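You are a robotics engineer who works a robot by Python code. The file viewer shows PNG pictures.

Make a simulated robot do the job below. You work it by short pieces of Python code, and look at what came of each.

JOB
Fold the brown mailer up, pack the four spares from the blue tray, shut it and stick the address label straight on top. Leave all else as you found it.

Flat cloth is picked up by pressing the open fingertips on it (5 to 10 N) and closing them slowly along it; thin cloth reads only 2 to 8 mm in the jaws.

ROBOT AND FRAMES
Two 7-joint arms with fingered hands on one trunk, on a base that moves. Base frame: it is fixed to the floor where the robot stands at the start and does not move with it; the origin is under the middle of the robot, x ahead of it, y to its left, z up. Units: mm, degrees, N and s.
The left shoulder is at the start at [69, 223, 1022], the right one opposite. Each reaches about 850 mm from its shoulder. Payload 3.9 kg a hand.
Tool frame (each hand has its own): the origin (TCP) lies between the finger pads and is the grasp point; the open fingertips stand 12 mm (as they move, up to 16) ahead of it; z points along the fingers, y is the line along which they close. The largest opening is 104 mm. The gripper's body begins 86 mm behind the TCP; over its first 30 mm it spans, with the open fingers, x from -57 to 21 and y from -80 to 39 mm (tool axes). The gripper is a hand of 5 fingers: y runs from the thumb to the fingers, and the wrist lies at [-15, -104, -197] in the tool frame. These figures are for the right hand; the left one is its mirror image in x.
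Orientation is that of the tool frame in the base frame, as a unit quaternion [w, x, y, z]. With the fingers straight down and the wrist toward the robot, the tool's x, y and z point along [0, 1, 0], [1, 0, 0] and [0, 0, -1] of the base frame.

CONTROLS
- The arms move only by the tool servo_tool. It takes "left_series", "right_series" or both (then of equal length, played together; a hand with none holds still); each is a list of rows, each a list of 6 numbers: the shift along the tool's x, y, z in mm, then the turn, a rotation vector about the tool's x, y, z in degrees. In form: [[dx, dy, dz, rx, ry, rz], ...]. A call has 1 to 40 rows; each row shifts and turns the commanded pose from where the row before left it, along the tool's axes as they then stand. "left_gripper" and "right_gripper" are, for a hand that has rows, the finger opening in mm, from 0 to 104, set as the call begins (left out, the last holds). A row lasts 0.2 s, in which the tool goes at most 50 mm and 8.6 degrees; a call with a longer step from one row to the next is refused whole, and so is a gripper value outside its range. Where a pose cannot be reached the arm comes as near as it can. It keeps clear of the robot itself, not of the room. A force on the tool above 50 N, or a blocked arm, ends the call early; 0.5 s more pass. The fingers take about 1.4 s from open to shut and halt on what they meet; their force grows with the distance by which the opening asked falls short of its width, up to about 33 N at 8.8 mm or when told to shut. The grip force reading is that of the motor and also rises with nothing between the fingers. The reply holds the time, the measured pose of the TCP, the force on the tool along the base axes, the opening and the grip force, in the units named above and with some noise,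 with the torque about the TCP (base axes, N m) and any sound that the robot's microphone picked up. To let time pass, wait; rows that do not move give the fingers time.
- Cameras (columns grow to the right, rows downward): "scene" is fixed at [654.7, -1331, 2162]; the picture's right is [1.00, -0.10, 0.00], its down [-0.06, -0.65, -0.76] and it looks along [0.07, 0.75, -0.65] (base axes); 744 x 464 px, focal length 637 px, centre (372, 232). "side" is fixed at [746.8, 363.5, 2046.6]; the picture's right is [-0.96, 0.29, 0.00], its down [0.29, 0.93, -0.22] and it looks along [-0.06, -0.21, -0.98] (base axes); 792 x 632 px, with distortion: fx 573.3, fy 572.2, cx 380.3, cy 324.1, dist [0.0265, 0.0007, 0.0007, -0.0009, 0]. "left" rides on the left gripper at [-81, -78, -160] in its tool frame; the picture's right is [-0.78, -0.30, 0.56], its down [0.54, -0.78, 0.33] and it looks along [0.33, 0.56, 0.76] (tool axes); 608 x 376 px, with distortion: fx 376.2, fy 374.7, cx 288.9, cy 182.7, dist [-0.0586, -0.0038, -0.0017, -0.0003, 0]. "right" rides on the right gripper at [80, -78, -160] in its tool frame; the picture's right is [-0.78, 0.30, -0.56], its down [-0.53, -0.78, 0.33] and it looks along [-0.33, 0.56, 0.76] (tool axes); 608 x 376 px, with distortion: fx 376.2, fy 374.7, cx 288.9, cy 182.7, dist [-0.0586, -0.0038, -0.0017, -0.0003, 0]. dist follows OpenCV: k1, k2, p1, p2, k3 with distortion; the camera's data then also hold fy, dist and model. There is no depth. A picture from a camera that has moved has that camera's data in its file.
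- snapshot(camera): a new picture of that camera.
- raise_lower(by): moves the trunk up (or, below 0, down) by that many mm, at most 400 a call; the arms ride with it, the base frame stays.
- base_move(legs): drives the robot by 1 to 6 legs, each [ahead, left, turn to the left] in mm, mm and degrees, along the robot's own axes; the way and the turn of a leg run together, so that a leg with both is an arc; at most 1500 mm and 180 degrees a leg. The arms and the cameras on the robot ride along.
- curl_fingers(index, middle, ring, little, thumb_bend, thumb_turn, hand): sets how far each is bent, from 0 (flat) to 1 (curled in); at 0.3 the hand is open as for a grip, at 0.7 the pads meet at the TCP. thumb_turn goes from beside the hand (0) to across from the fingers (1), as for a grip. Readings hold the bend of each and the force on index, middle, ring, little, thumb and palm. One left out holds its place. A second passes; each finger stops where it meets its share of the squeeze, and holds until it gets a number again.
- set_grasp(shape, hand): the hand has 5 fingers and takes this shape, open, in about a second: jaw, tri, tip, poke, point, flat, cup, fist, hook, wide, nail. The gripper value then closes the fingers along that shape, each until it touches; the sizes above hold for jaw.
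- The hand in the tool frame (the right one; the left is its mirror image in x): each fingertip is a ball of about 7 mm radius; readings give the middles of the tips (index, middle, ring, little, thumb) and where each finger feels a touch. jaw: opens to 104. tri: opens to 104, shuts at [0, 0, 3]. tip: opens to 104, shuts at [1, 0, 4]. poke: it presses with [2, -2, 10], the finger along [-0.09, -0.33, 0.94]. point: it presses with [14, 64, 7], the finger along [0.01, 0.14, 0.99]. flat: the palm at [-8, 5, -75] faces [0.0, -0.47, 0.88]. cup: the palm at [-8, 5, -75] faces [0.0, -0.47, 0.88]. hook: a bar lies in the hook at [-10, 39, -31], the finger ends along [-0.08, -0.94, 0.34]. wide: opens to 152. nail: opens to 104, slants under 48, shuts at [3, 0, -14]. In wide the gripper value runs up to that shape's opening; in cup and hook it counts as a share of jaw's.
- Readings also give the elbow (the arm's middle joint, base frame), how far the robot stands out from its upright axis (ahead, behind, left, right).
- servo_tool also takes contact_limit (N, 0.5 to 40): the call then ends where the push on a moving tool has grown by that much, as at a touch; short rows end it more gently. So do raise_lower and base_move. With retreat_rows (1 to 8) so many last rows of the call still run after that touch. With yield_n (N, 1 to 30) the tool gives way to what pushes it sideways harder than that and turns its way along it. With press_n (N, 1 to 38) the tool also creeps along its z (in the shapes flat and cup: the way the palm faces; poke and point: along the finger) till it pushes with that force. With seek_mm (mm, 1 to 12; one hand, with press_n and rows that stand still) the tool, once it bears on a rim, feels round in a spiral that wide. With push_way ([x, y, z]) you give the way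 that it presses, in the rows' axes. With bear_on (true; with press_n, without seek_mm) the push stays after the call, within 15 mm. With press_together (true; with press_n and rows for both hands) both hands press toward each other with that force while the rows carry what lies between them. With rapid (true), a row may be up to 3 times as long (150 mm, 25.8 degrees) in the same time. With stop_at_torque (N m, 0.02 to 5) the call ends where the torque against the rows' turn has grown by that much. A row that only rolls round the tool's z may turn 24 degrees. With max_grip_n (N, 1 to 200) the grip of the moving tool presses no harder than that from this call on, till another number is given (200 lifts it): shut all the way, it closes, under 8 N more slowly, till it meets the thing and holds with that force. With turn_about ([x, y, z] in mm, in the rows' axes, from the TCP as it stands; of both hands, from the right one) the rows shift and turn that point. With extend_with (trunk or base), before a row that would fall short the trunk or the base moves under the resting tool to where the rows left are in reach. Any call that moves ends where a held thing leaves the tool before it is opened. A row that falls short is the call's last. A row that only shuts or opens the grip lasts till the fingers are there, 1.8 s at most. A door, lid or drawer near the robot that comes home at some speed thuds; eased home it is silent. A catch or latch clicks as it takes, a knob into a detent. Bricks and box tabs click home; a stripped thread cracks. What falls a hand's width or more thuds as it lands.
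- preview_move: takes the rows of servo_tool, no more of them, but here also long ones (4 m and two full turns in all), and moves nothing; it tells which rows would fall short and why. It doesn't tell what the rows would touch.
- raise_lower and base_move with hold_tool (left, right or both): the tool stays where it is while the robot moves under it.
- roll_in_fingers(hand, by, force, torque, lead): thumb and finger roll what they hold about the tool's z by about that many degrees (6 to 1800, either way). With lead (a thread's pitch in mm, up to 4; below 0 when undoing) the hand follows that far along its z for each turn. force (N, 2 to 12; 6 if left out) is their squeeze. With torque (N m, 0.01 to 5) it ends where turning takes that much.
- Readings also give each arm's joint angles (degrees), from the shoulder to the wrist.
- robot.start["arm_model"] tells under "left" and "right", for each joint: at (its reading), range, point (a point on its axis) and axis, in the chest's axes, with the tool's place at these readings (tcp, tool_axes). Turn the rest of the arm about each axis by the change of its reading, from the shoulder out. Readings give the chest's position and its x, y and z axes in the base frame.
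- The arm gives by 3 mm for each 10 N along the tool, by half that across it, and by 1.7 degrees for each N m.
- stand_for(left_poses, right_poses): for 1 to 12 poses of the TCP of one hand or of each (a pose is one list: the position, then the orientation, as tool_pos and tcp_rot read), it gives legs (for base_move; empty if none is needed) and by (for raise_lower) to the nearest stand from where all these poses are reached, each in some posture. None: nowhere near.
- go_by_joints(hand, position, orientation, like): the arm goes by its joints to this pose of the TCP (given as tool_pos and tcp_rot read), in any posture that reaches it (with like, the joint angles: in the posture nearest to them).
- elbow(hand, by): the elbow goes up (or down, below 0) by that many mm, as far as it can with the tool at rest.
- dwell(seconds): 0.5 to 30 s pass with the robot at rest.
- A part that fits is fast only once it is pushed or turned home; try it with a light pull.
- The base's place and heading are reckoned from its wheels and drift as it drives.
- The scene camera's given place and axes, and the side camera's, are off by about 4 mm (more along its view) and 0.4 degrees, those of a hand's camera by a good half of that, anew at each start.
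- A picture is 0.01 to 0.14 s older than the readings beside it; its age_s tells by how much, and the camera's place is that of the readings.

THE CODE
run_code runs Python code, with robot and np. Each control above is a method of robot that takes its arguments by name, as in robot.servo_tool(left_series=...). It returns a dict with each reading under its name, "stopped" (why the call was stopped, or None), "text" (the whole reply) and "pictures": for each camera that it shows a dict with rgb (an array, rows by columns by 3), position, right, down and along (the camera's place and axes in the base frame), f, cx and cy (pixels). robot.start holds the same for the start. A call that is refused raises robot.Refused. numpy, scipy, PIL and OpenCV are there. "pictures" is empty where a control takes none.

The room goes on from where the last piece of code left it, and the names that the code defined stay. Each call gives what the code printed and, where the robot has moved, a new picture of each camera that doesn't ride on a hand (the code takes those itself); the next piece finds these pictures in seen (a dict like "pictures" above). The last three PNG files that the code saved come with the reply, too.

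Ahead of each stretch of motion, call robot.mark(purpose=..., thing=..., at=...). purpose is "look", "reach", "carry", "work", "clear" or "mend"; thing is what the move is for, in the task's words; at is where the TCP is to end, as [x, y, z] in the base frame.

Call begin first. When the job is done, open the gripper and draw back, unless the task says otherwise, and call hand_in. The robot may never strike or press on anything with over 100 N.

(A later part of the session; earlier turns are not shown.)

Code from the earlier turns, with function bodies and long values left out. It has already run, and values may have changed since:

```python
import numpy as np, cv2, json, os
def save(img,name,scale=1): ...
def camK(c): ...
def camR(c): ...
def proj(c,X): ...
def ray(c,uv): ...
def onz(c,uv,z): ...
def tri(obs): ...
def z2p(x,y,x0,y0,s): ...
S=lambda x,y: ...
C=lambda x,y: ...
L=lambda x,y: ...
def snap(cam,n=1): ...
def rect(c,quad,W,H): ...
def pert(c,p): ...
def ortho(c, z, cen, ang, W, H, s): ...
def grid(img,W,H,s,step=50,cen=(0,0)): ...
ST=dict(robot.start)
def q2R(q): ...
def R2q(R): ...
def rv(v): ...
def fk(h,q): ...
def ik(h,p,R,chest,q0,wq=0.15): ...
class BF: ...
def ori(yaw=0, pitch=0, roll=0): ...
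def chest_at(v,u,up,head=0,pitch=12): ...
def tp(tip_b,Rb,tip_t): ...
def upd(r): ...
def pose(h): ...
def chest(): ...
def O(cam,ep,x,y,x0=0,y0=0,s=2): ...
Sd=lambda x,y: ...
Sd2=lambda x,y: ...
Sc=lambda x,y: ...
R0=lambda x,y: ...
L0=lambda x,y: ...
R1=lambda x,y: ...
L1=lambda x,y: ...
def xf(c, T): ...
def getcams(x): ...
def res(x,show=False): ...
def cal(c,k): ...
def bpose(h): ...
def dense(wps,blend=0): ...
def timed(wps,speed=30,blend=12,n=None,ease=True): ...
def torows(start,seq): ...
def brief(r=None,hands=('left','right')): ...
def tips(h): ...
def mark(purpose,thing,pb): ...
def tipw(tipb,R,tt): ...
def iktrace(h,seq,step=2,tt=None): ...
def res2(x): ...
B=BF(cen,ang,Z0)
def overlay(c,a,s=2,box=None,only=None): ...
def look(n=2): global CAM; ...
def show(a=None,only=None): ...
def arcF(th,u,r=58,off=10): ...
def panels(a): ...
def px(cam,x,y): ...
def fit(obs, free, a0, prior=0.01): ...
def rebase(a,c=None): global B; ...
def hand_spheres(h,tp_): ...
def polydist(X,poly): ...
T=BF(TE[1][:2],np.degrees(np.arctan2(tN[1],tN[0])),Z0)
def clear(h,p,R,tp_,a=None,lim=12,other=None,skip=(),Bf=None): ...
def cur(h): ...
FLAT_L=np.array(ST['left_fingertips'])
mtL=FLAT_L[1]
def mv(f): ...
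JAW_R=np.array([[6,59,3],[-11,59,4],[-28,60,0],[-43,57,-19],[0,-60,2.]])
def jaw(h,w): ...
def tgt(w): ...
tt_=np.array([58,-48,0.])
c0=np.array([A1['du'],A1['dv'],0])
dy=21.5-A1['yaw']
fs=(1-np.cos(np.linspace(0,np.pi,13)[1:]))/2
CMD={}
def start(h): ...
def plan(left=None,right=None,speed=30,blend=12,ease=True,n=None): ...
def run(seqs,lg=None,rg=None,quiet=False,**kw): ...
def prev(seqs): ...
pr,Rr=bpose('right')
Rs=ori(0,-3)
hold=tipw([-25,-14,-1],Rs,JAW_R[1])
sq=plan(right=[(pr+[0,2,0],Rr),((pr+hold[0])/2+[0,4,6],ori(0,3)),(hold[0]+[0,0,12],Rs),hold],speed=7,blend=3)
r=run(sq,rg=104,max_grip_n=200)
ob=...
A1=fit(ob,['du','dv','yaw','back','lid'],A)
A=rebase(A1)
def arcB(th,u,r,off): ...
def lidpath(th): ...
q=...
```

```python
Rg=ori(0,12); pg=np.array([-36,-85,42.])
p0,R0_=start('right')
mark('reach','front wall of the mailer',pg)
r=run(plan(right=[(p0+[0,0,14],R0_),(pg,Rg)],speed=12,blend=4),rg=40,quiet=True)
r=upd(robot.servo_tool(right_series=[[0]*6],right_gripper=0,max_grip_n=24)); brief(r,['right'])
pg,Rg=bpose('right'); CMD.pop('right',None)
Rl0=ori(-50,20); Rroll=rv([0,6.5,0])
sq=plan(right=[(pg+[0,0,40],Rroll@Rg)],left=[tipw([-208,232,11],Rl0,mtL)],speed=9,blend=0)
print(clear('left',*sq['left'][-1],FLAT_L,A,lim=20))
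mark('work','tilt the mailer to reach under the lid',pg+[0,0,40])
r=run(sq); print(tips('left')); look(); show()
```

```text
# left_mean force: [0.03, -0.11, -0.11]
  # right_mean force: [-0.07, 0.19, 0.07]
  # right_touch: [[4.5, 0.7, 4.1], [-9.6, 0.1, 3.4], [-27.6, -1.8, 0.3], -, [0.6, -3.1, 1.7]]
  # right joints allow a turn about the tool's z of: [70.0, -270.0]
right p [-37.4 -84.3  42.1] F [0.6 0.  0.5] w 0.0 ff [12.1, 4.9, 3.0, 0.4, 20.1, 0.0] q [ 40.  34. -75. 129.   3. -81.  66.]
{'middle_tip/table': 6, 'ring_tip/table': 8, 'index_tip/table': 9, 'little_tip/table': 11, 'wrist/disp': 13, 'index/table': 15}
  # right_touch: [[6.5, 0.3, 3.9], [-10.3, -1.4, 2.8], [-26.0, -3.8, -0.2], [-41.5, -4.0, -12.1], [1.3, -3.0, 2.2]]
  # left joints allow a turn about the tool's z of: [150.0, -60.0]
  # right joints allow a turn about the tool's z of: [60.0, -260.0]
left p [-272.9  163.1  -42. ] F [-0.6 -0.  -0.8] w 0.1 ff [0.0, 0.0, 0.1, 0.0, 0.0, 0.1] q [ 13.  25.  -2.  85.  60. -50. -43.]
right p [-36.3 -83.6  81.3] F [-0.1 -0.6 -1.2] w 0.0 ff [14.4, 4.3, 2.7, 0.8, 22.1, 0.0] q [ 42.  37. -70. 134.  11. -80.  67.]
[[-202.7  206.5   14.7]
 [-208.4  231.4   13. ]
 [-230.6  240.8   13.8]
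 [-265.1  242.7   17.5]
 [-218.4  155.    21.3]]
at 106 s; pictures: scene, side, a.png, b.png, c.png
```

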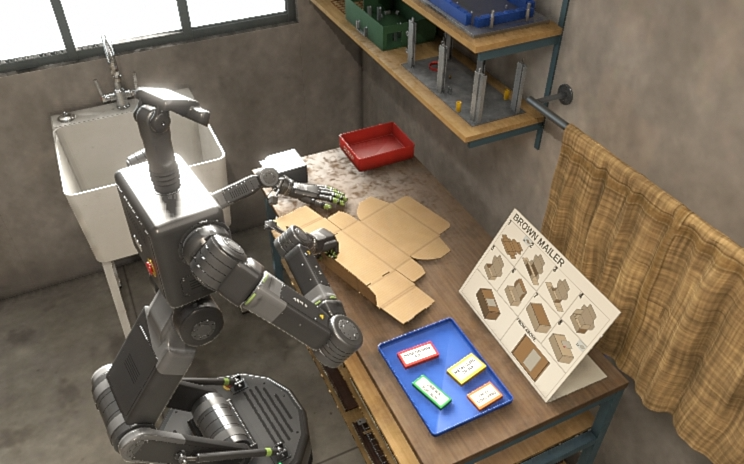

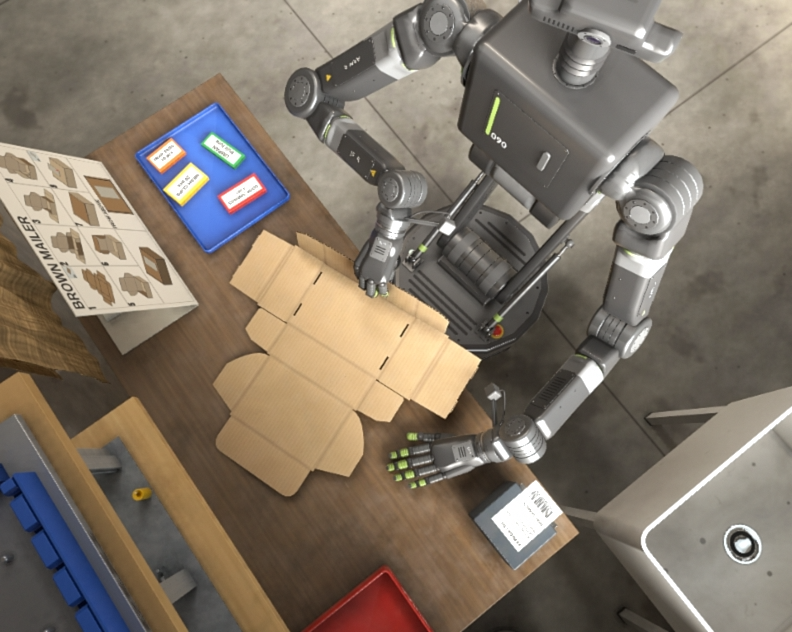

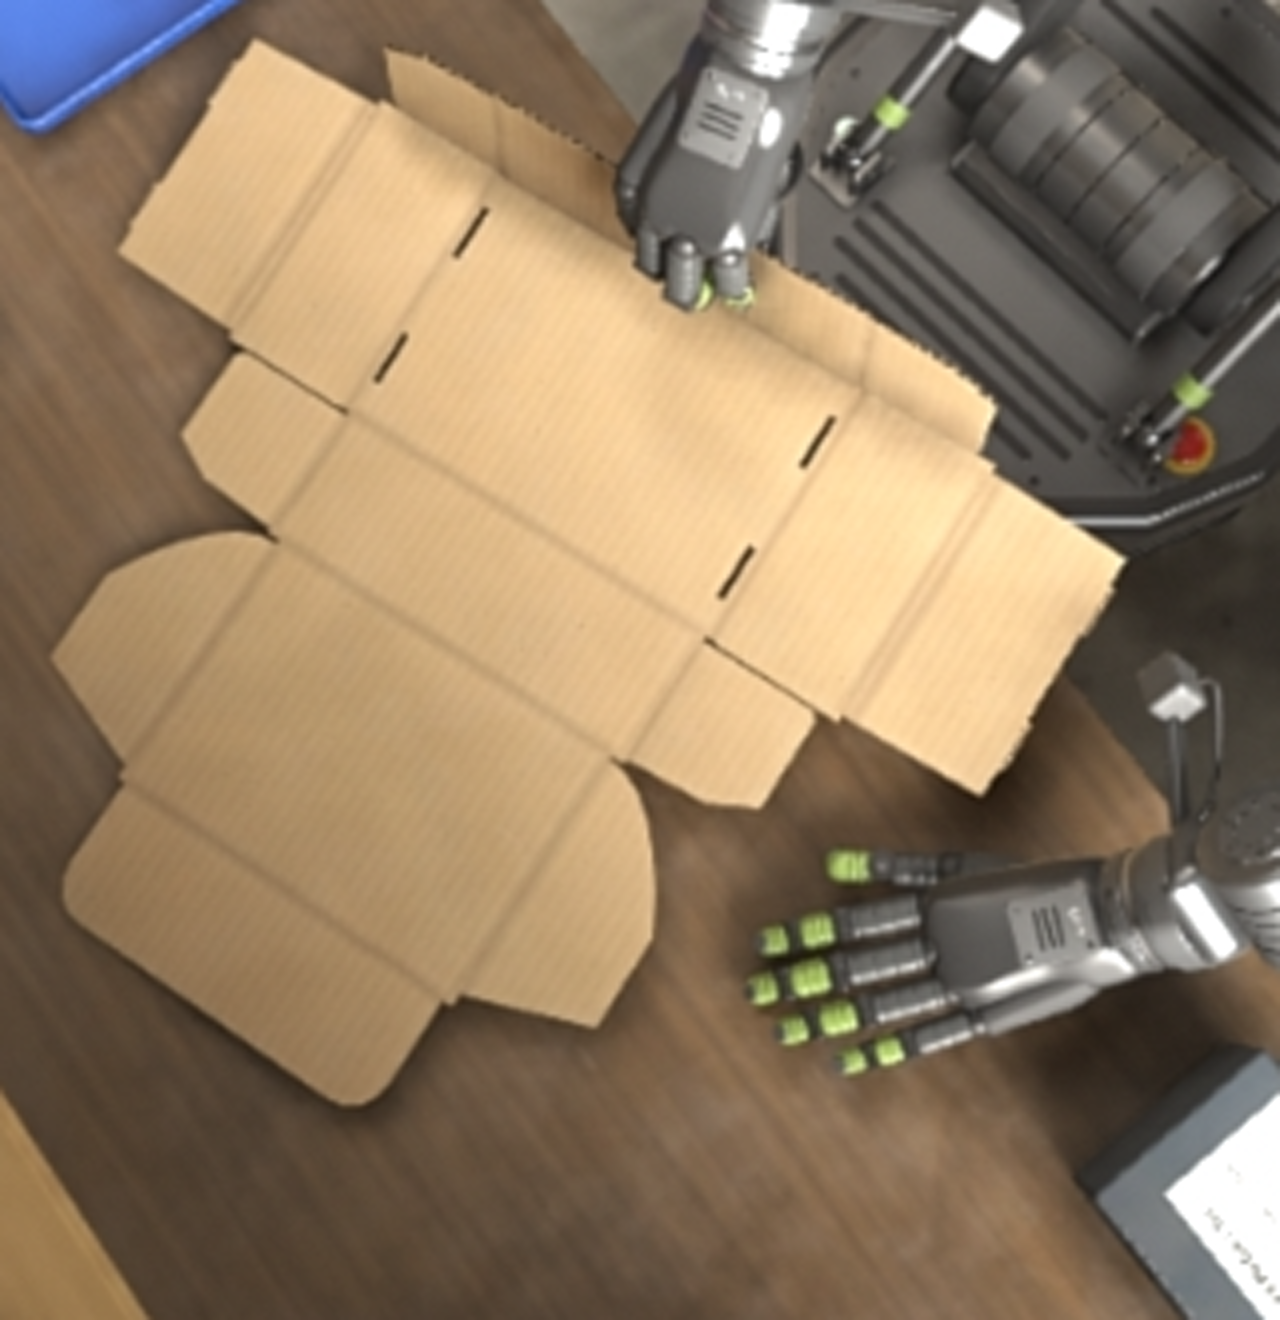

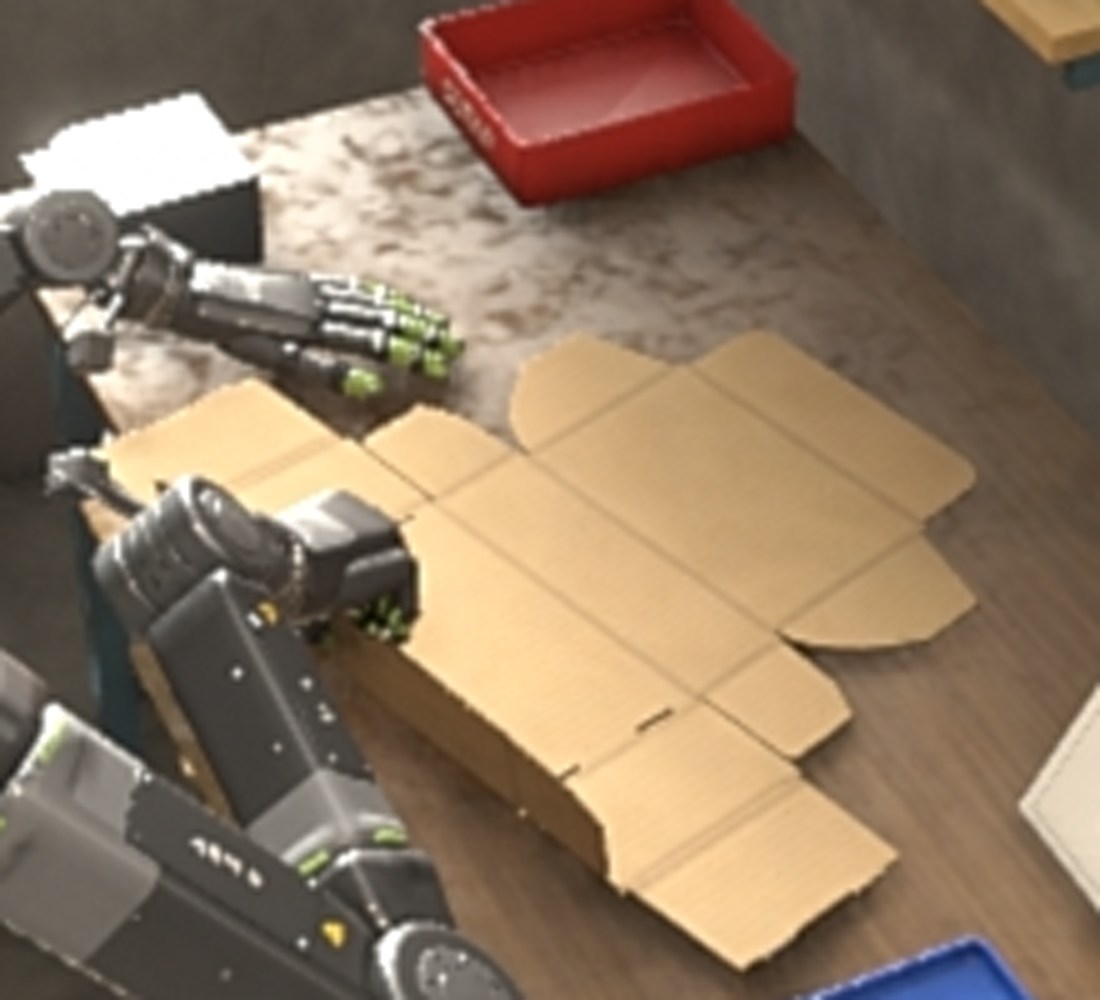

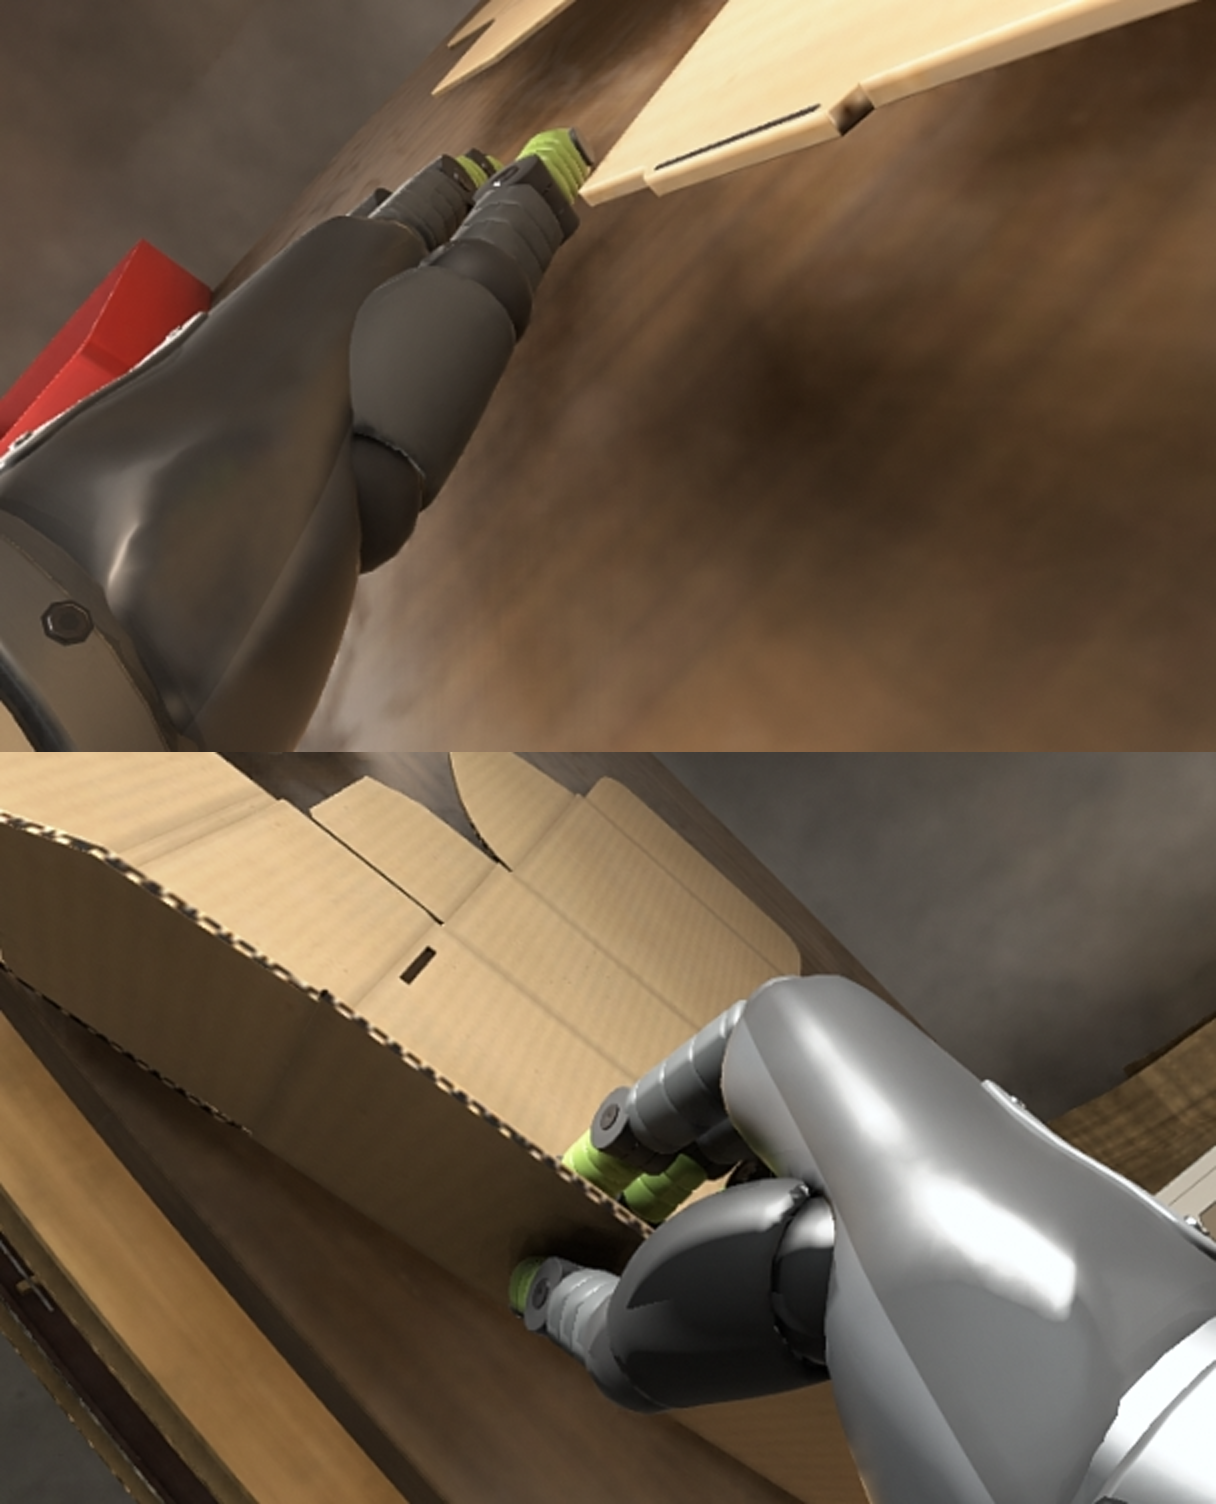

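```python
ob=[('side','base',3,706,639),('side','inR',2,118,252),('side','inR',1,254,39),('side','base',2,347,412),('side','inL',1,1127,561),('side','inL',2,981,797),('side','wingL',5,597,1028),('side','lid',3,454,1003),('side','lid',2,120,777),('side','wingR',5,51,657),
('scene','inR',1,745,971),('scene','inR',2,900,857),('scene','wingR',5,976,601),('scene','wingL',5,578,334),('scene','lid',2,922,525),('scene','inL',2,252,378),('scene','base',3,435,498),('left','inL',2,580,192),('left','wingL',5,432,95),('right','base',3,442,922),('right','lid',3,580,794)]
A1=fit(ob,['du','dv','dz','rx','ry','yaw','back','lid','sideR','sideL'],{**A,'dz':30,'ry':6,'rx':-4,'yaw':-5}); pn=panels(A1); print(pn['wingL'],pn['inL'])
print(clear(*cur('left'),A1,lim=40))
for yw in (-50,-58):
  for tip in ([-170,235,11],[-125,245,11],[-125,260,11]):
    print(yw,tip,clear('left',*tipw(tip,ori(yw,20),mtL),FLAT_L,A1,lim=22,skip=('table',)))
```

```text
{'front': 78.8, 'du': 5.0, 'dv': -7.7, 'yaw': -5.6, 'back': 10.4, 'lid': -8.5, 'frontL': 0, 'frontR': 0, 'rx': -7.6, 'dz': 30.6, 'ry': 4.6, 'sideR': -0.8, 'sideL': 0.7}
res [0.6 0.6 0.7 0.8 1.2 0.7 0.8 0.6 0.2 0.2 0.4 0.5 0.9 0.2 1.  0.6 0.9 0.2 1.7 2.5 1.3]
[[ -84.7  159.2   32.4]
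 [ -99.2  163.8   33.3]
 [-116.   176.6   33.7]
 [-131.9  197.4   33.2]
 [-146.4  228.    31.7]
 [-141.1  280.4   26.4]
 [ -70.7  297.8   18.5]] [[-202.2  -58.3   57.4]
 [-277.6  -47.    64. ]
 [-264.    92.1   45.4]
 [-188.    86.7   38. ]]
{'ring_tip/table': 9, 'middle_tip/table': 9, 'index_tip/table': 10, 'little_tip/table': 13, 'wrist/disp': 15, 'index/table': 16}
-50 [-170, 235, 11] {'cam/inL': 1, 'thumb/inL': 13, 'thumb_tip/backL': 16, 'palm/inL': 17, 'index_tip/wingL': 21}
-50 [-125, 245, 11] {'middle/wingL': -2, 'middle_tip/wingL': -1, 'index/wingL': 0, 'index_tip/wingL': 1, 'flange/inL': 1, 'thumb/backL': 3}
-50 [-125, 260, 11] {'index/wingL': -4, 'middle/wingL': -3, 'middle_tip/wingL': -2, 'index_tip/wingL': -1, 'ring_tip/wingL': 5, 'cam/inL': 6}
-58 [-170, 235, 11] {'wrist/disp': 12}
-58 [-125, 245, 11] {'middle/wingL': -1, 'middle_tip/wingL': -1, 'index/wingL': 0, 'index_tip/wingL': 1, 'cam/inL': 4, 'ring_tip/wingL': 5}
-58 [-125, 260, 11] {'middle/wingL': -3, 'middle_tip/wingL': -2, 'index/wingL': -1, 'index_tip/wingL': 0, 'ring_tip/wingL': 5, 'cam/inL': 5}
at 106 s; pictures: none, as the robot has not moved
```

```python
Rl1=ori(-60,20)
sq=plan(left=[tipw([-175,246,11],Rl1,mtL),tipw([-126,250,10],Rl1,mtL)],speed=16,blend=6)
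print([clear('left',p,R,FLAT_L,A1,lim=8,skip=('table',)) for p,R in sq['left']])
mark('reach','back wall and lid of the mailer',sq['left'][-1][0])
r=run(sq)
CMD.pop('right',None)
mark('work','hold the mailer base down',pg)
r=run(plan(right=[(pg,Rg)],speed=9,blend=0),quiet=True)
Rs=ori(-5,-3); hold=tipw([-22,-16,-4],Rs,JAW_R[1])
sq=plan(right=[(pg+[0,2,0],Rg),((pg+hold[0])/2+[0,4,6],ori(-3,3)),(hold[0]+[0,0,15],Rs),hold],speed=7,blend=3)
r=run(sq,rg=104,max_grip_n=200); brief(None,['left']); print(tips('right'),tips('left')); look(); show({**A,'yaw':-5.6,'du':7,'dv':-5,'back':8,'lid':0})
```

```text
[{}, {'wrist/disp': 8}, {'wrist/disp': 3}, {'wrist/disp': 0}, {'wrist/disp': 2}, {}, {'middle/wingL': 6, 'middle_tip/wingL': 6, 'index_tip/wingL': 7}, {'middle/wingL': 0, 'middle_tip/wingL': 1, 'index/wingL': 2, 'index_tip/wingL': 3, 'cam/inL': 5}, {'middle/wingL': -1, 'middle_tip/wingL': 0, 'index/wingL': 1, 'index_tip/wingL': 2, 'cam/inL': 4, 'ring_tip/wingL': 6}]
  # right_touch: [[6.6, 0.9, 3.9], [-11.4, -1.0, 2.9], [-26.9, -2.4, 0.3], -, [-0.2, -2.3, 2.3]]
  # left joints allow a turn about the tool's z of: [70.0, -70.0]
left p [-199.4  192.4  -45.2] F [-0.4  1.1  0.8] w 0.1 ff [0.0, 0.3, 0.0, 0.1, 0.0, 0.0] q [ 26.  20. -10.  70.  65. -52. -54.]
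right off aim by [-0.9  1.   8.6]
  # left_touch: [[-15.7, 99.3, -29.7], -, -, -, -]
  # right_touch: [-, [-10.3, 60.3, 11.5], -, -, -]
  # right joints allow a turn about the tool's z of: [40.0, -230.0]
right p [-38.9 -72.6  11.7] F [-0.2 -3.6 13.1] w 103.1 ff [0.1, 12.7, 0.0, 0.0, 0.0, 0.0] q [ 42.  28. -72. 119.  16. -86.  63.]
left p [-199.7  192.5  -44.3] F [ 0.1  0.5 -1.8] w 95.9 ff [0.9, 0.0, 0.1, 0.0, 0.0, 0.0] q [ 26.  20. -10.  70.  65. -52. -54.]
[[ -40.5  -13.6    7. ]
 [ -23.6  -15.2    7.1]
 [  -5.8  -15.7   10.4]
 [   8.7  -19.3   29.9]
 [ -43.6 -132.3   10.6]] [[-122.7  223.8   10.9]
 [-123.4  247.9    9.5]
 [-144.3  261.7   11. ]
 [-177.9  269.8   14.6]
 [-147.6  175.2   19.1]]
at 114 s; pictures: scene, side, a.png, b.png, c.png
```

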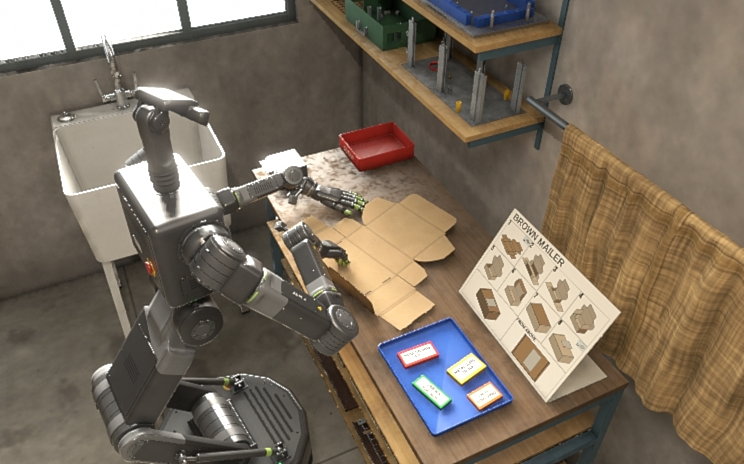

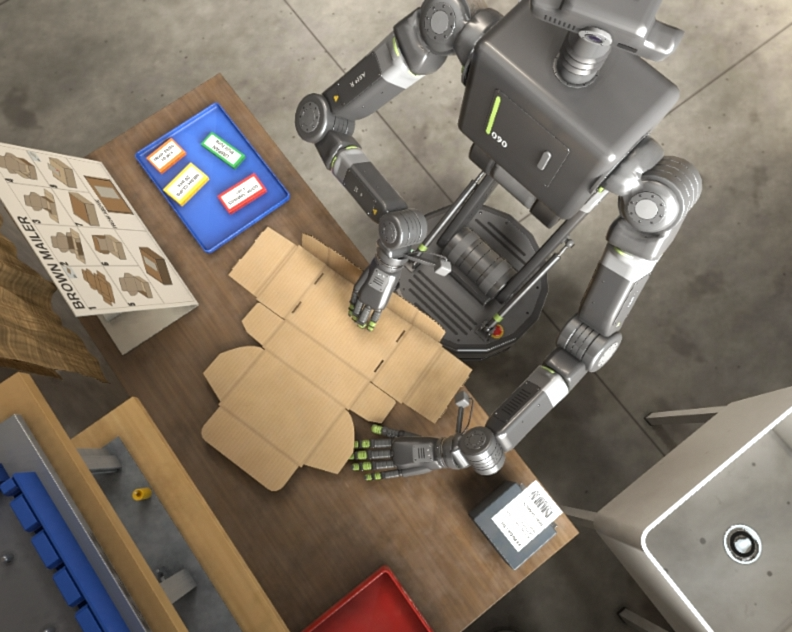

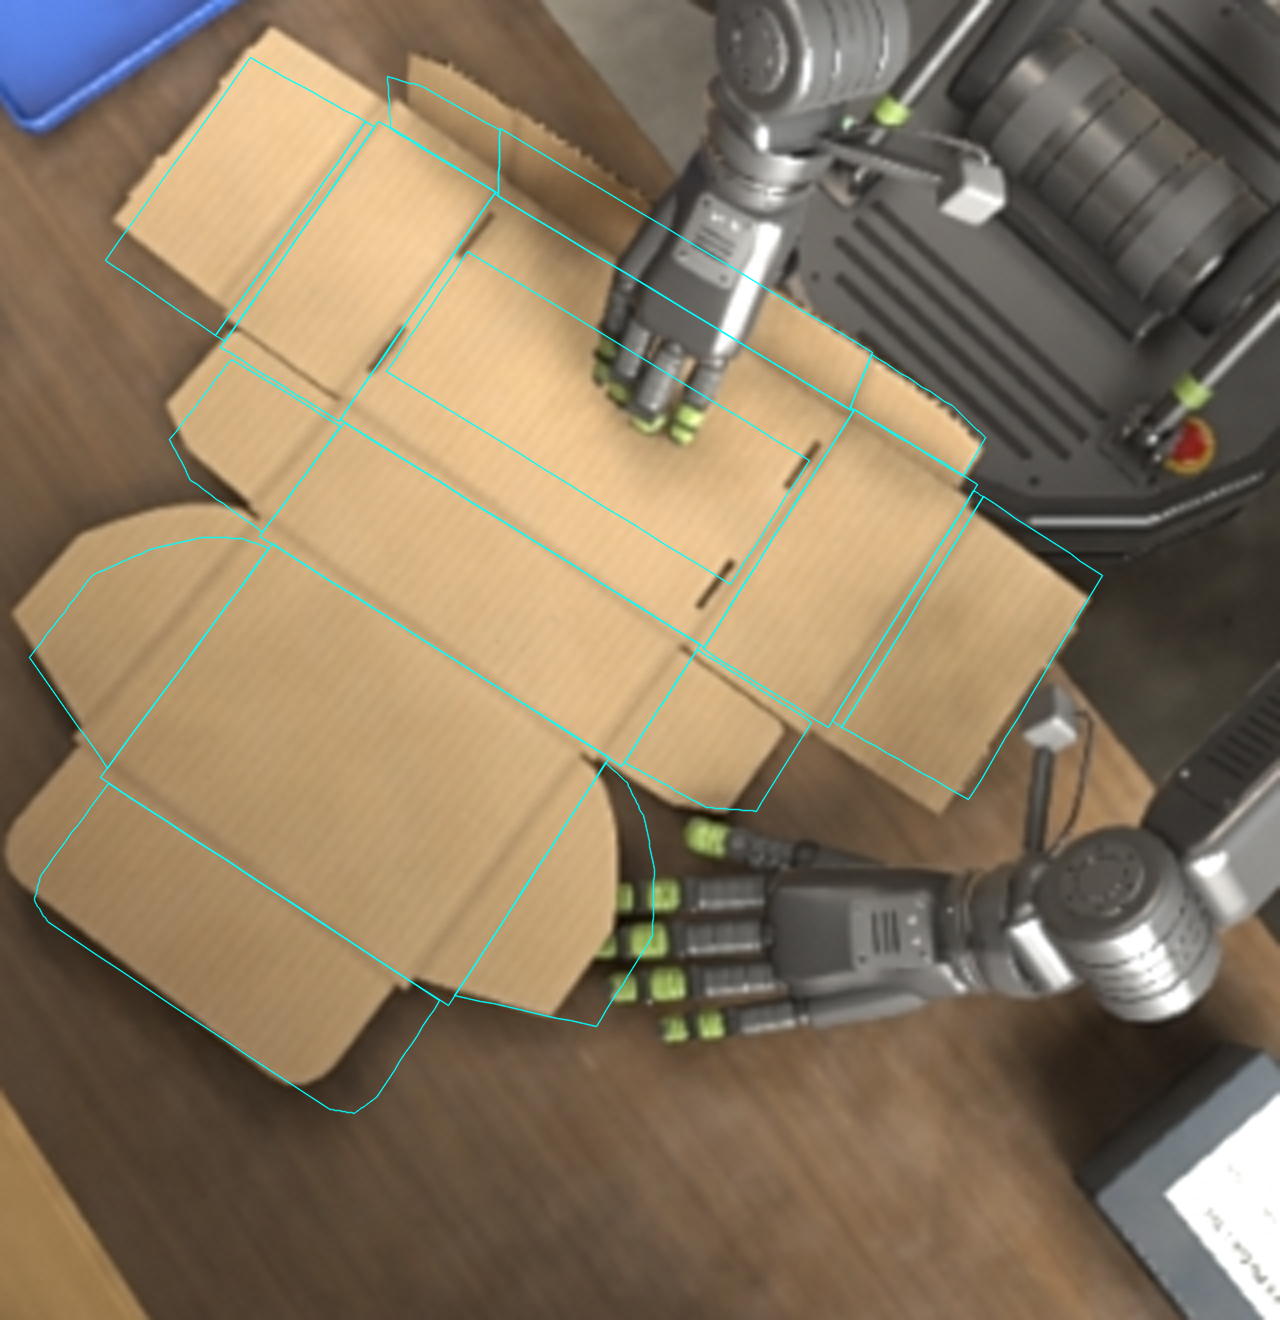

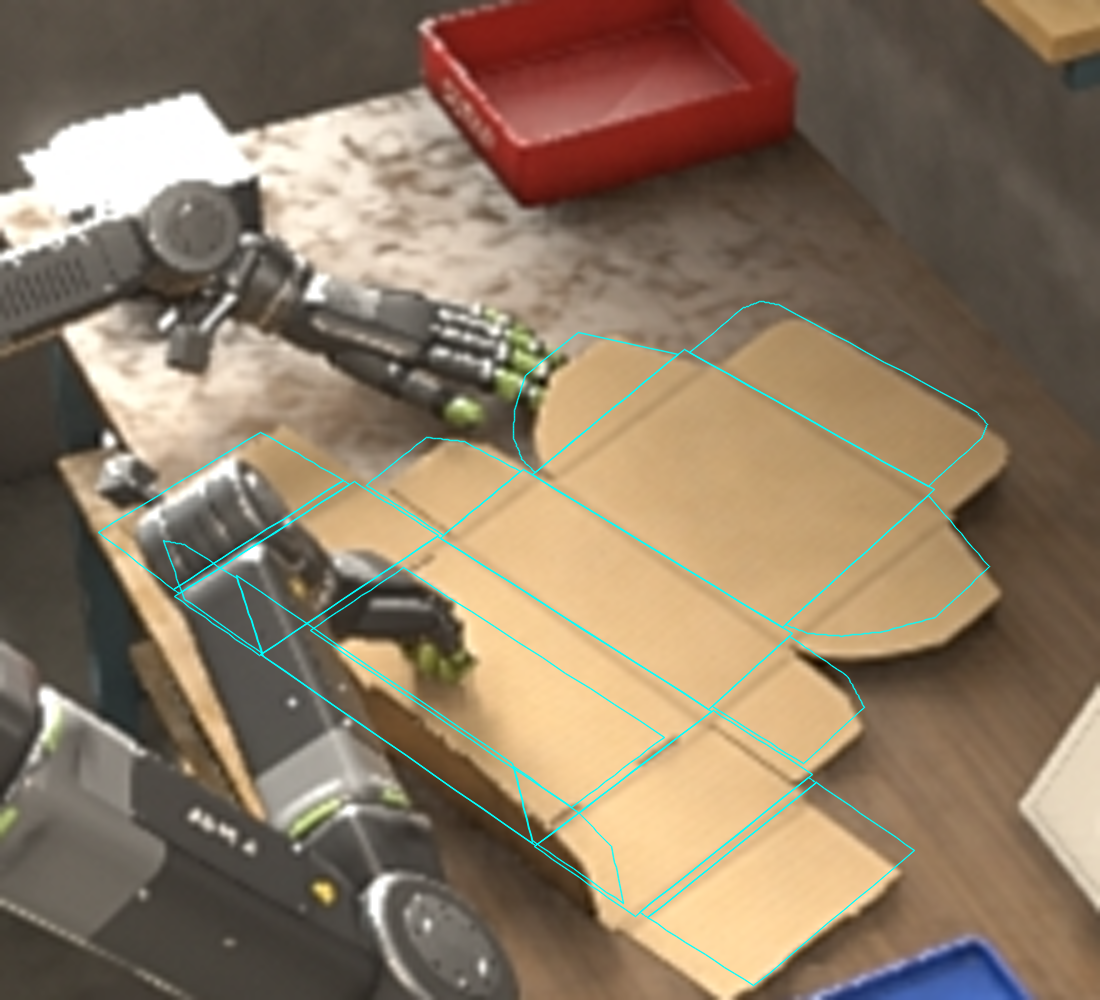

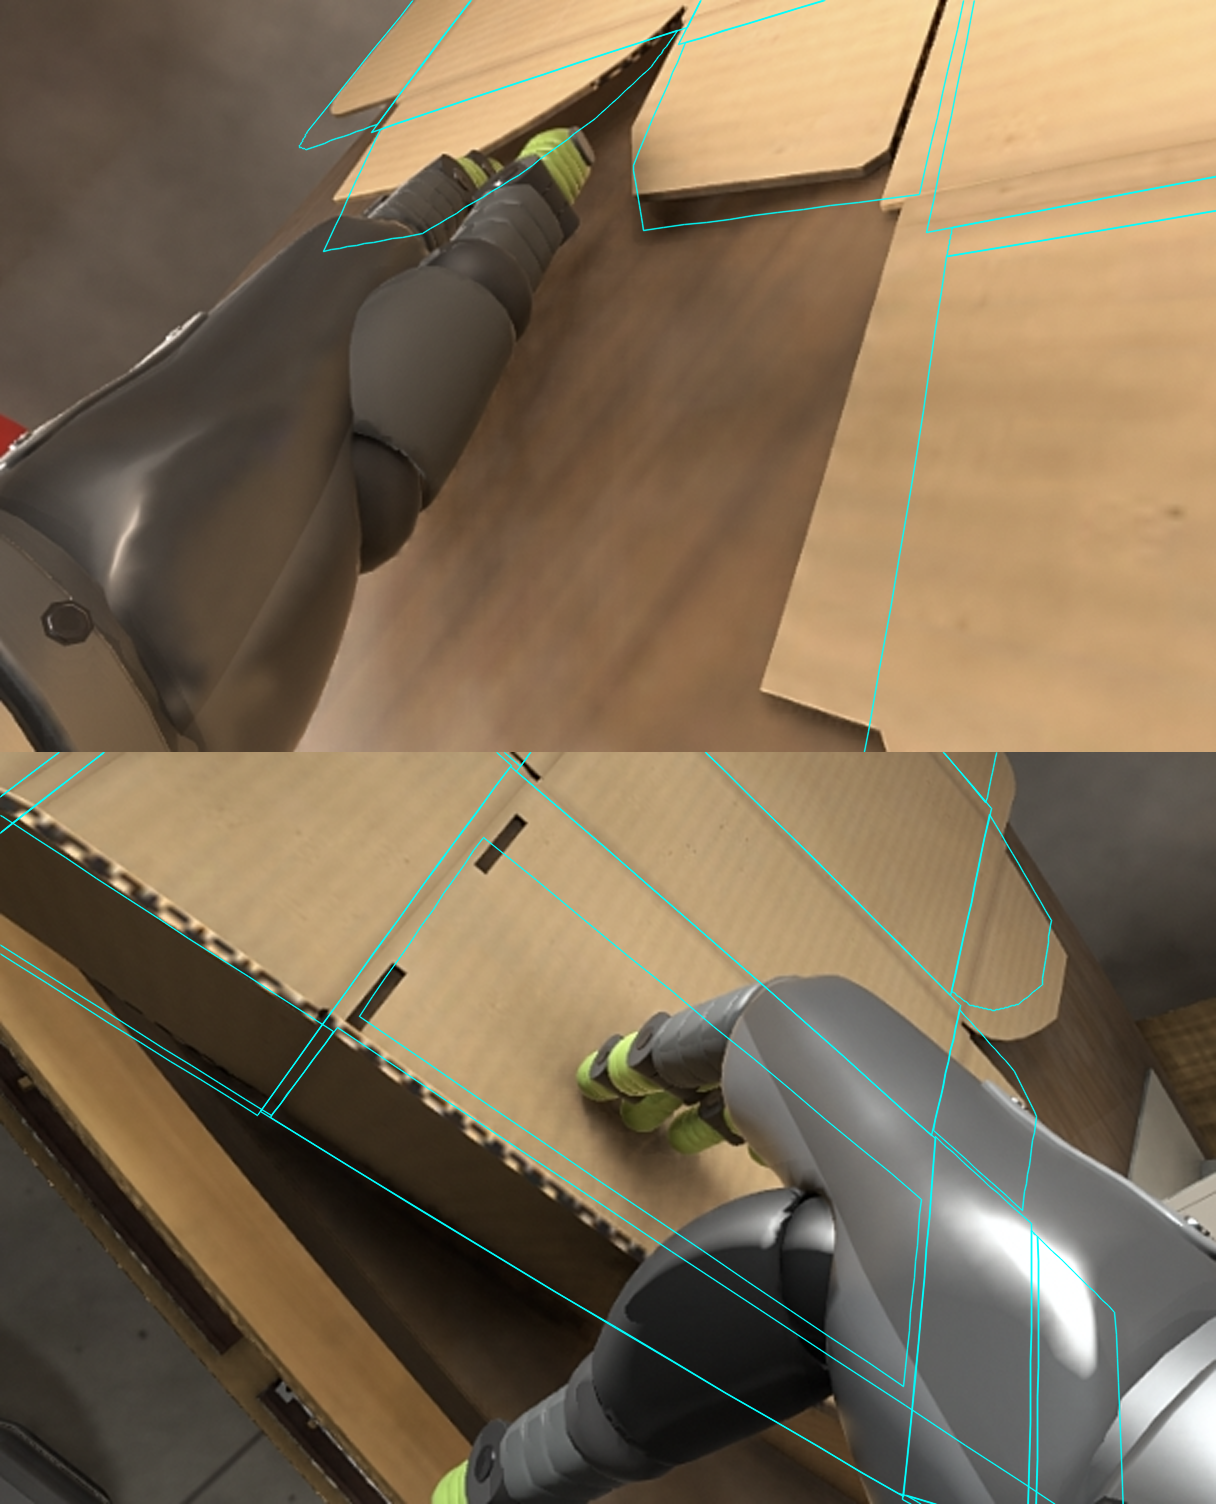

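```python
ob=[('side','base',3,681,648),('side','inR',2,112,218),('side','inR',1,271,26),('side','base',2,340,399),('side','inL',1,1089,599),('side','inL',2,938,815),('side','wingL',5,551,1015),('side','lid',3,405,990),('side','lid',2,73,741),('side','wingR',5,11,612),
('scene','inR',2,901,875),('scene','wingR',5,1001,594),('scene','wingL',5,613,338),('scene','lid',2,955,517),('scene','inL',2,281,426),('left','inL',2,761,689),('left','wingL',5,333,199),('left','backL',2,635,192),('left','lid',0,683,8),('right','base',3,538,778),('right','front',(2,3),200,925)]
A1=fit(ob,['du','dv','yaw','back','lid','front'],{**A,'yaw':-9}); A=rebase(A1); print(tips('left'),panels(A)['wingL'],T.l(B.o),B.ang-T.ang)
def contact_pose(h,fn,a,names_,tp_,lo=-10,hi=60):
    # fn(off) -> pose; find the offset at which the hand just touches the named panels
    nm,C_,r_=hand_spheres(h,tp_); pn=panels(a)
    for off in np.arange(hi,lo,-0.5):
        p,R=fn(off); X=C_@R.T+p
        if min((polydist(X,pn[n])-r_-1.5).min() for n in names_)<=0: return (p,R),off
    return None,None
def lidpose(th):
    f=np.clip((th-10)/70,0,1); g=np.clip((th-90)/50,0,1)
    R=ori(-52-33*f+10*g,20-4*f-8*g)
    return contact_pose('left',lambda off:tipw(arcB(th,-143+8*f,172-10*f,off),R,mtL),{**A,'back':th,'lid':0},['wingL','lid'],FLAT_L)
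q=np.array(ST['left_joint angles']); LP={}
for th in [14,20,30,40,50,60,70,80,90,100,110,120,130,140,150]:
    (p,R),off=lidpose(th); LP[th]=(p,R); q,e,ea,pp=ik('left',B.w(p),B.R@R,chest(),q)
    a={**A,'back':th,'lid':0}
    print(th,off,np.round(p+R@mtL),np.round(q),round(e),clear('left',p,R,FLAT_L,a,lim=14,other=cur('right'),skip=('wingL',)),clear(*cur('right'),a,lim=15,skip=('base','table','front')))
```

```text
{'front': 75.5, 'du': 10.6, 'dv': -7.9, 'yaw': -9.1, 'back': 8.2, 'lid': 2.4, 'frontL': 0, 'frontR': 0, 'rx': 0, 'dz': 0}
res [1.2 1.5 1.2 0.9 0.3 0.5 0.5 1.2 1.4 0.1 0.3 1.6 1.4 2.6 0.9 1.3 0.7 2.8 4.2 1.5 0. ]
frame [729.3  81.9 823.7] 37.8
[[-168.2  207.7   10.9]
 [-172.8  231.4    9.5]
 [-195.6  241.7   11. ]
 [-230.1  244.4   14.6]
 [-185.2  155.8   19.1]] [[-107.   156.2   11.6]
 [-122.   159.1   12.2]
 [-140.   169.9   14.2]
 [-158.   188.6   17.7]
 [-175.5  217.1   23. ]
 [-175.5  269.2   32.8]
 [-107.   293.8   37.4]] [631.  116.9   0. ] 17.735921633658684
14 38.5 [-143.  252.    4.] [ 35.  19. -17.  58.  71. -49. -60.] 0 {'middle_tip/table': 0, 'ring_tip/table': 1, 'index_tip/table': 2, 'little_tip/table': 4, 'index/table': 8, 'middle/table': 8} {}
20 43.5 [-142.  252.   17.] [ 37.  21. -21.  57.  76. -51. -61.] 0 {'middle_tip/table': 13} {}
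30 50.5 [-141.  248.   41.] [ 41.  23. -23.  55.  80. -56. -63.] 0 {} {}
40 59.5 [-140.  243.   62.] [ 45.  24. -26.  54.  84. -61. -66.] 0 {} {}
50 60.0 [-138.  229.   89.] [ 48.  27. -29.  55.  87. -65. -66.] 0 {} {}
60 60.0 [-137.  211.  113.] [ 50.  30. -32.  58.  91. -69. -66.] 0 {} {}
70 60.0 [-136.  189.  133.] [ 52.  32. -36.  61.  95. -72. -66.] 0 {} {}
80 40.0 [-135.  144.  153.] [ 51.  38. -39.  72.  99. -73. -63.] 0 {} {}
90 37.0 [-135.  114.  162.] [ 48.  43. -40.  82. 101. -70. -58.] 0 {} {}
100 60.0 [-135.  107.  170.] [ 49.  46. -41.  87. 100. -68. -52.] 0 {} {}
110 58.5 [-135.   76.  172.] [ 46.  51. -42.  98.  98. -64. -43.] 0 {} {}
120 28.5 [-135.   20.  155.] [ 40.  58. -43. 112.  93. -57. -34.] 0 {} {}
130 25.5 [-135.   -8.  140.] [ 36.  62. -44. 120.  87. -53. -27.] 0 {} {'wrist/tuck': 1}
140 21.5 [-135.  -34.  121.] [ 33.  65. -46. 125.  80. -50. -19.] 0 {} {'wrist/tuck': -31, 'flange/tuck': -31, 'flange/lid': -11, 'palm/lid': -7, 'cam/tuck': -7, 'ring/lid': -4}
150 17.5 [-135.  -55.   96.] [ 28.  66. -48. 127.  75. -45. -18.] 0 {} {'thumb/lid': -15, 'little/lid': -11, 'index/lid': -10, 'flange/tuck': -10, 'middle/lid': -8, 'ring/lid': -7}
at 114 s; pictures: none, as the robot has not moved
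```

```python
def contact_pose(h,fn,a,names_,tp_,parts,lo=-10,hi=60):
    nm,C_,r_=hand_spheres(h,tp_); pn=panels(a); m=np.array([any(n.startswith(q) for q in parts) for n in nm])
    for off in np.arange(hi,lo,-0.5):
        p,R=fn(off); X=C_[m]@R.T+p
        if min((polydist(X,pn[n])-r_[m]-1.5).min() for n in names_)<=0: return (p,R),off
    return None,None
def lidpose(th):
    f=np.clip((th-10)/60,0,1); g=np.clip((th-90)/50,0,1)
    R=ori(-58-28*f+10*g,20-2*f-10*g)
    return contact_pose('left',lambda off:tipw(arcB(th,-150+10*f,176-8*f,off),R,mtL),{**A,'back':th,'lid':0},['wingL','lid'],FLAT_L,['index','middle','ring'])
q=np.array(ST['left_joint angles']); LP={}
for th in [14,20,30,40,50,60,70,80,90,100,110,120,130,140,150]:
    (p,R),off=lidpose(th); LP[th]=(p,R); q,e,ea,pp=ik('left',B.w(p),B.R@R,chest(),q)
    a={**A,'back':th,'lid':0}
    print(th,off,np.round(p+R@mtL),np.round(q),round(e),clear('left',p,R,FLAT_L,a,lim=16,other=cur('right'),skip=('table',)))
```

```text
14 35.5 [-149.  255.    8.] [ 40.  18. -14.  47.  76. -56. -73.] 0 {'index/wingL': 0, 'middle/wingL': 5, 'index_tip/wingL': 7, 'thumb_tip/wingL': 9, 'middle_tip/wingL': 13, 'ring_tip/wingL': 15}
20 39.0 [-148.  254.   23.] [ 43.  20. -18.  46.  80. -58. -73.] 0 {'index/wingL': 0, 'index_tip/wingL': 7, 'middle/wingL': 8, 'thumb_tip/wingL': 8, 'middle_tip/wingL': 16}
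30 42.5 [-147.  248.   50.] [ 46.  22. -22.  46.  84. -63. -74.] 0 {'index/wingL': 0, 'index_tip/wingL': 6, 'thumb_tip/wingL': 6, 'middle/wingL': 11}
40 44.5 [-145.  237.   76.] [ 49.  24. -25.  47.  87. -67. -74.] 0 {'index/wingL': 0, 'index_tip/wingL': 6, 'thumb_tip/wingL': 6, 'middle/wingL': 13}
50 44.0 [-143.  220.  102.] [ 52.  27. -29.  50.  91. -71. -73.] 0 {'index/wingL': 0, 'index_tip/wingL': 4, 'thumb_tip/wingL': 7, 'middle/wingL': 15}
60 42.0 [-142.  198.  126.] [ 53.  30. -33.  54.  95. -74. -72.] 0 {'index/wingL': 0, 'index_tip/wingL': 3, 'thumb_tip/wingL': 11}
70 38.0 [-140.  170.  145.] [ 54.  33. -37.  59. 100. -76. -71.] 0 {'index/wingL': 0, 'index_tip/wingL': 0, 'thumb_tip/wingL': 16}
80 37.0 [-140.  142.  159.] [ 51.  38. -38.  70. 102. -74. -65.] 0 {'index/wingL': 0, 'index_tip/wingL': 0}
90 35.5 [-140.  112.  168.] [ 48.  43. -38.  80. 103. -71. -60.] 0 {'index/wingL': 0, 'index_tip/wingL': 0}
100 34.0 [-140.   81.  171.] [ 44.  49. -38.  92. 101. -67. -52.] 0 {'index/wingL': 0, 'index_tip/wingL': 0}
110 31.0 [-140.   48.  168.] [ 41.  54. -39. 103.  98. -63. -44.] 0 {'index/wingL': 0, 'index_tip/wingL': 0, 'thumb_tip/wingL': 15}
120 28.5 [-140.   17.  160.] [ 37.  58. -40. 112.  94. -59. -37.] 0 {'index_tip/wingL': 0, 'index/wingL': 1}
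130 25.5 [-140.  -12.  145.] [ 34.  62. -41. 120.  89. -54. -29.] 0 {'index_tip/wingL': 0, 'index/wingL': 3}
140 21.5 [-140.  -38.  124.] [ 31.  65. -44. 126.  82. -51. -22.] 0 {'index_tip/wingL': 0, 'index/wingL': 5, 'middle_tip/wingL': 12}
150 17.5 [-140.  -60.   99.] [ 26.  67. -46. 128.  77. -46. -21.] 0 {'index_tip/wingL': 0, 'index/wingL': 6, 'middle_tip/wingL': 9}
at 114 s; pictures: none, as the robot has not moved
```

```python
p14,R14=LP[14]
wl=[(p14+[0,-4,3],R14)]+[LP[t] for t in (20,30,40,50,60,70,80,90,100,110,120)]
sq=plan(left=wl,speed=20,blend=8); print(len(sq['left']),[clear('left',p,R,FLAT_L,None,lim=10,skip=('table',)) for p,R in sq['left']])
if prev(sq):
    mark('work','fold the back wall up',wl[-1][0])
    r=run(sq); r=upd(robot.dwell(seconds=0.5)); brief(r); print(tips('left')); look(); show({**A,'back':118,'lid':2})
```

```text
21 [{}, {}, {}, {}, {}, {}, {}, {}, {}, {}, {}, {}, {}, {}, {}, {}, {}, {}, {}, {}, {}]
every row is in reach
left off aim by [-2.3 -0.2 -1.5]
  # right_touch: [-, [-10.2, 60.5, 12.1], -, -, -]
  # left joints allow a turn about the tool's z of: [160.0, -110.0]
left p [-238.5  -11.4  117. ] F [-0.2 -0.3  0.2] w 0.0 ff [0.0, 0.1, 0.1, 0.1, 0.1, 0.0] q [ 22.  34.  -7. 113.  77. -87. -39.]
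  # left_mean force: [-0.03, 0.02, -0.06]
  # right_mean force: [3.87, 3.47, 12.07]
  # right_touch: [-, [-10.1, 59.2, 11.7], -, -, -]
left p [-238.4  -11.6  117.1] F [ 0.1 -0.4  0. ] w 0.0 ff [0.0, 0.0, 0.1, 0.0, 0.0, 0.0] q [ 22.  34.  -7. 113.  77. -87. -39.]
right p [-38.1 -69.8  11.6] F [ 0.7  3.2 12.4] w 102.9 ff [0.1, 12.2, 0.0, 0.0, 0.0, 0.0] q [ 42.  28. -72. 118.  16. -86.  63.]
[[-147.2   -8.5  164.4]
 [-142.1   16.4  157.5]
 [-156.    35.   161.3]
 [-184.    54.3  168.4]
 [-187.4  -44.9  174.7]]
at 120 s; pictures: scene, side, a.png, b.png, c.png
```

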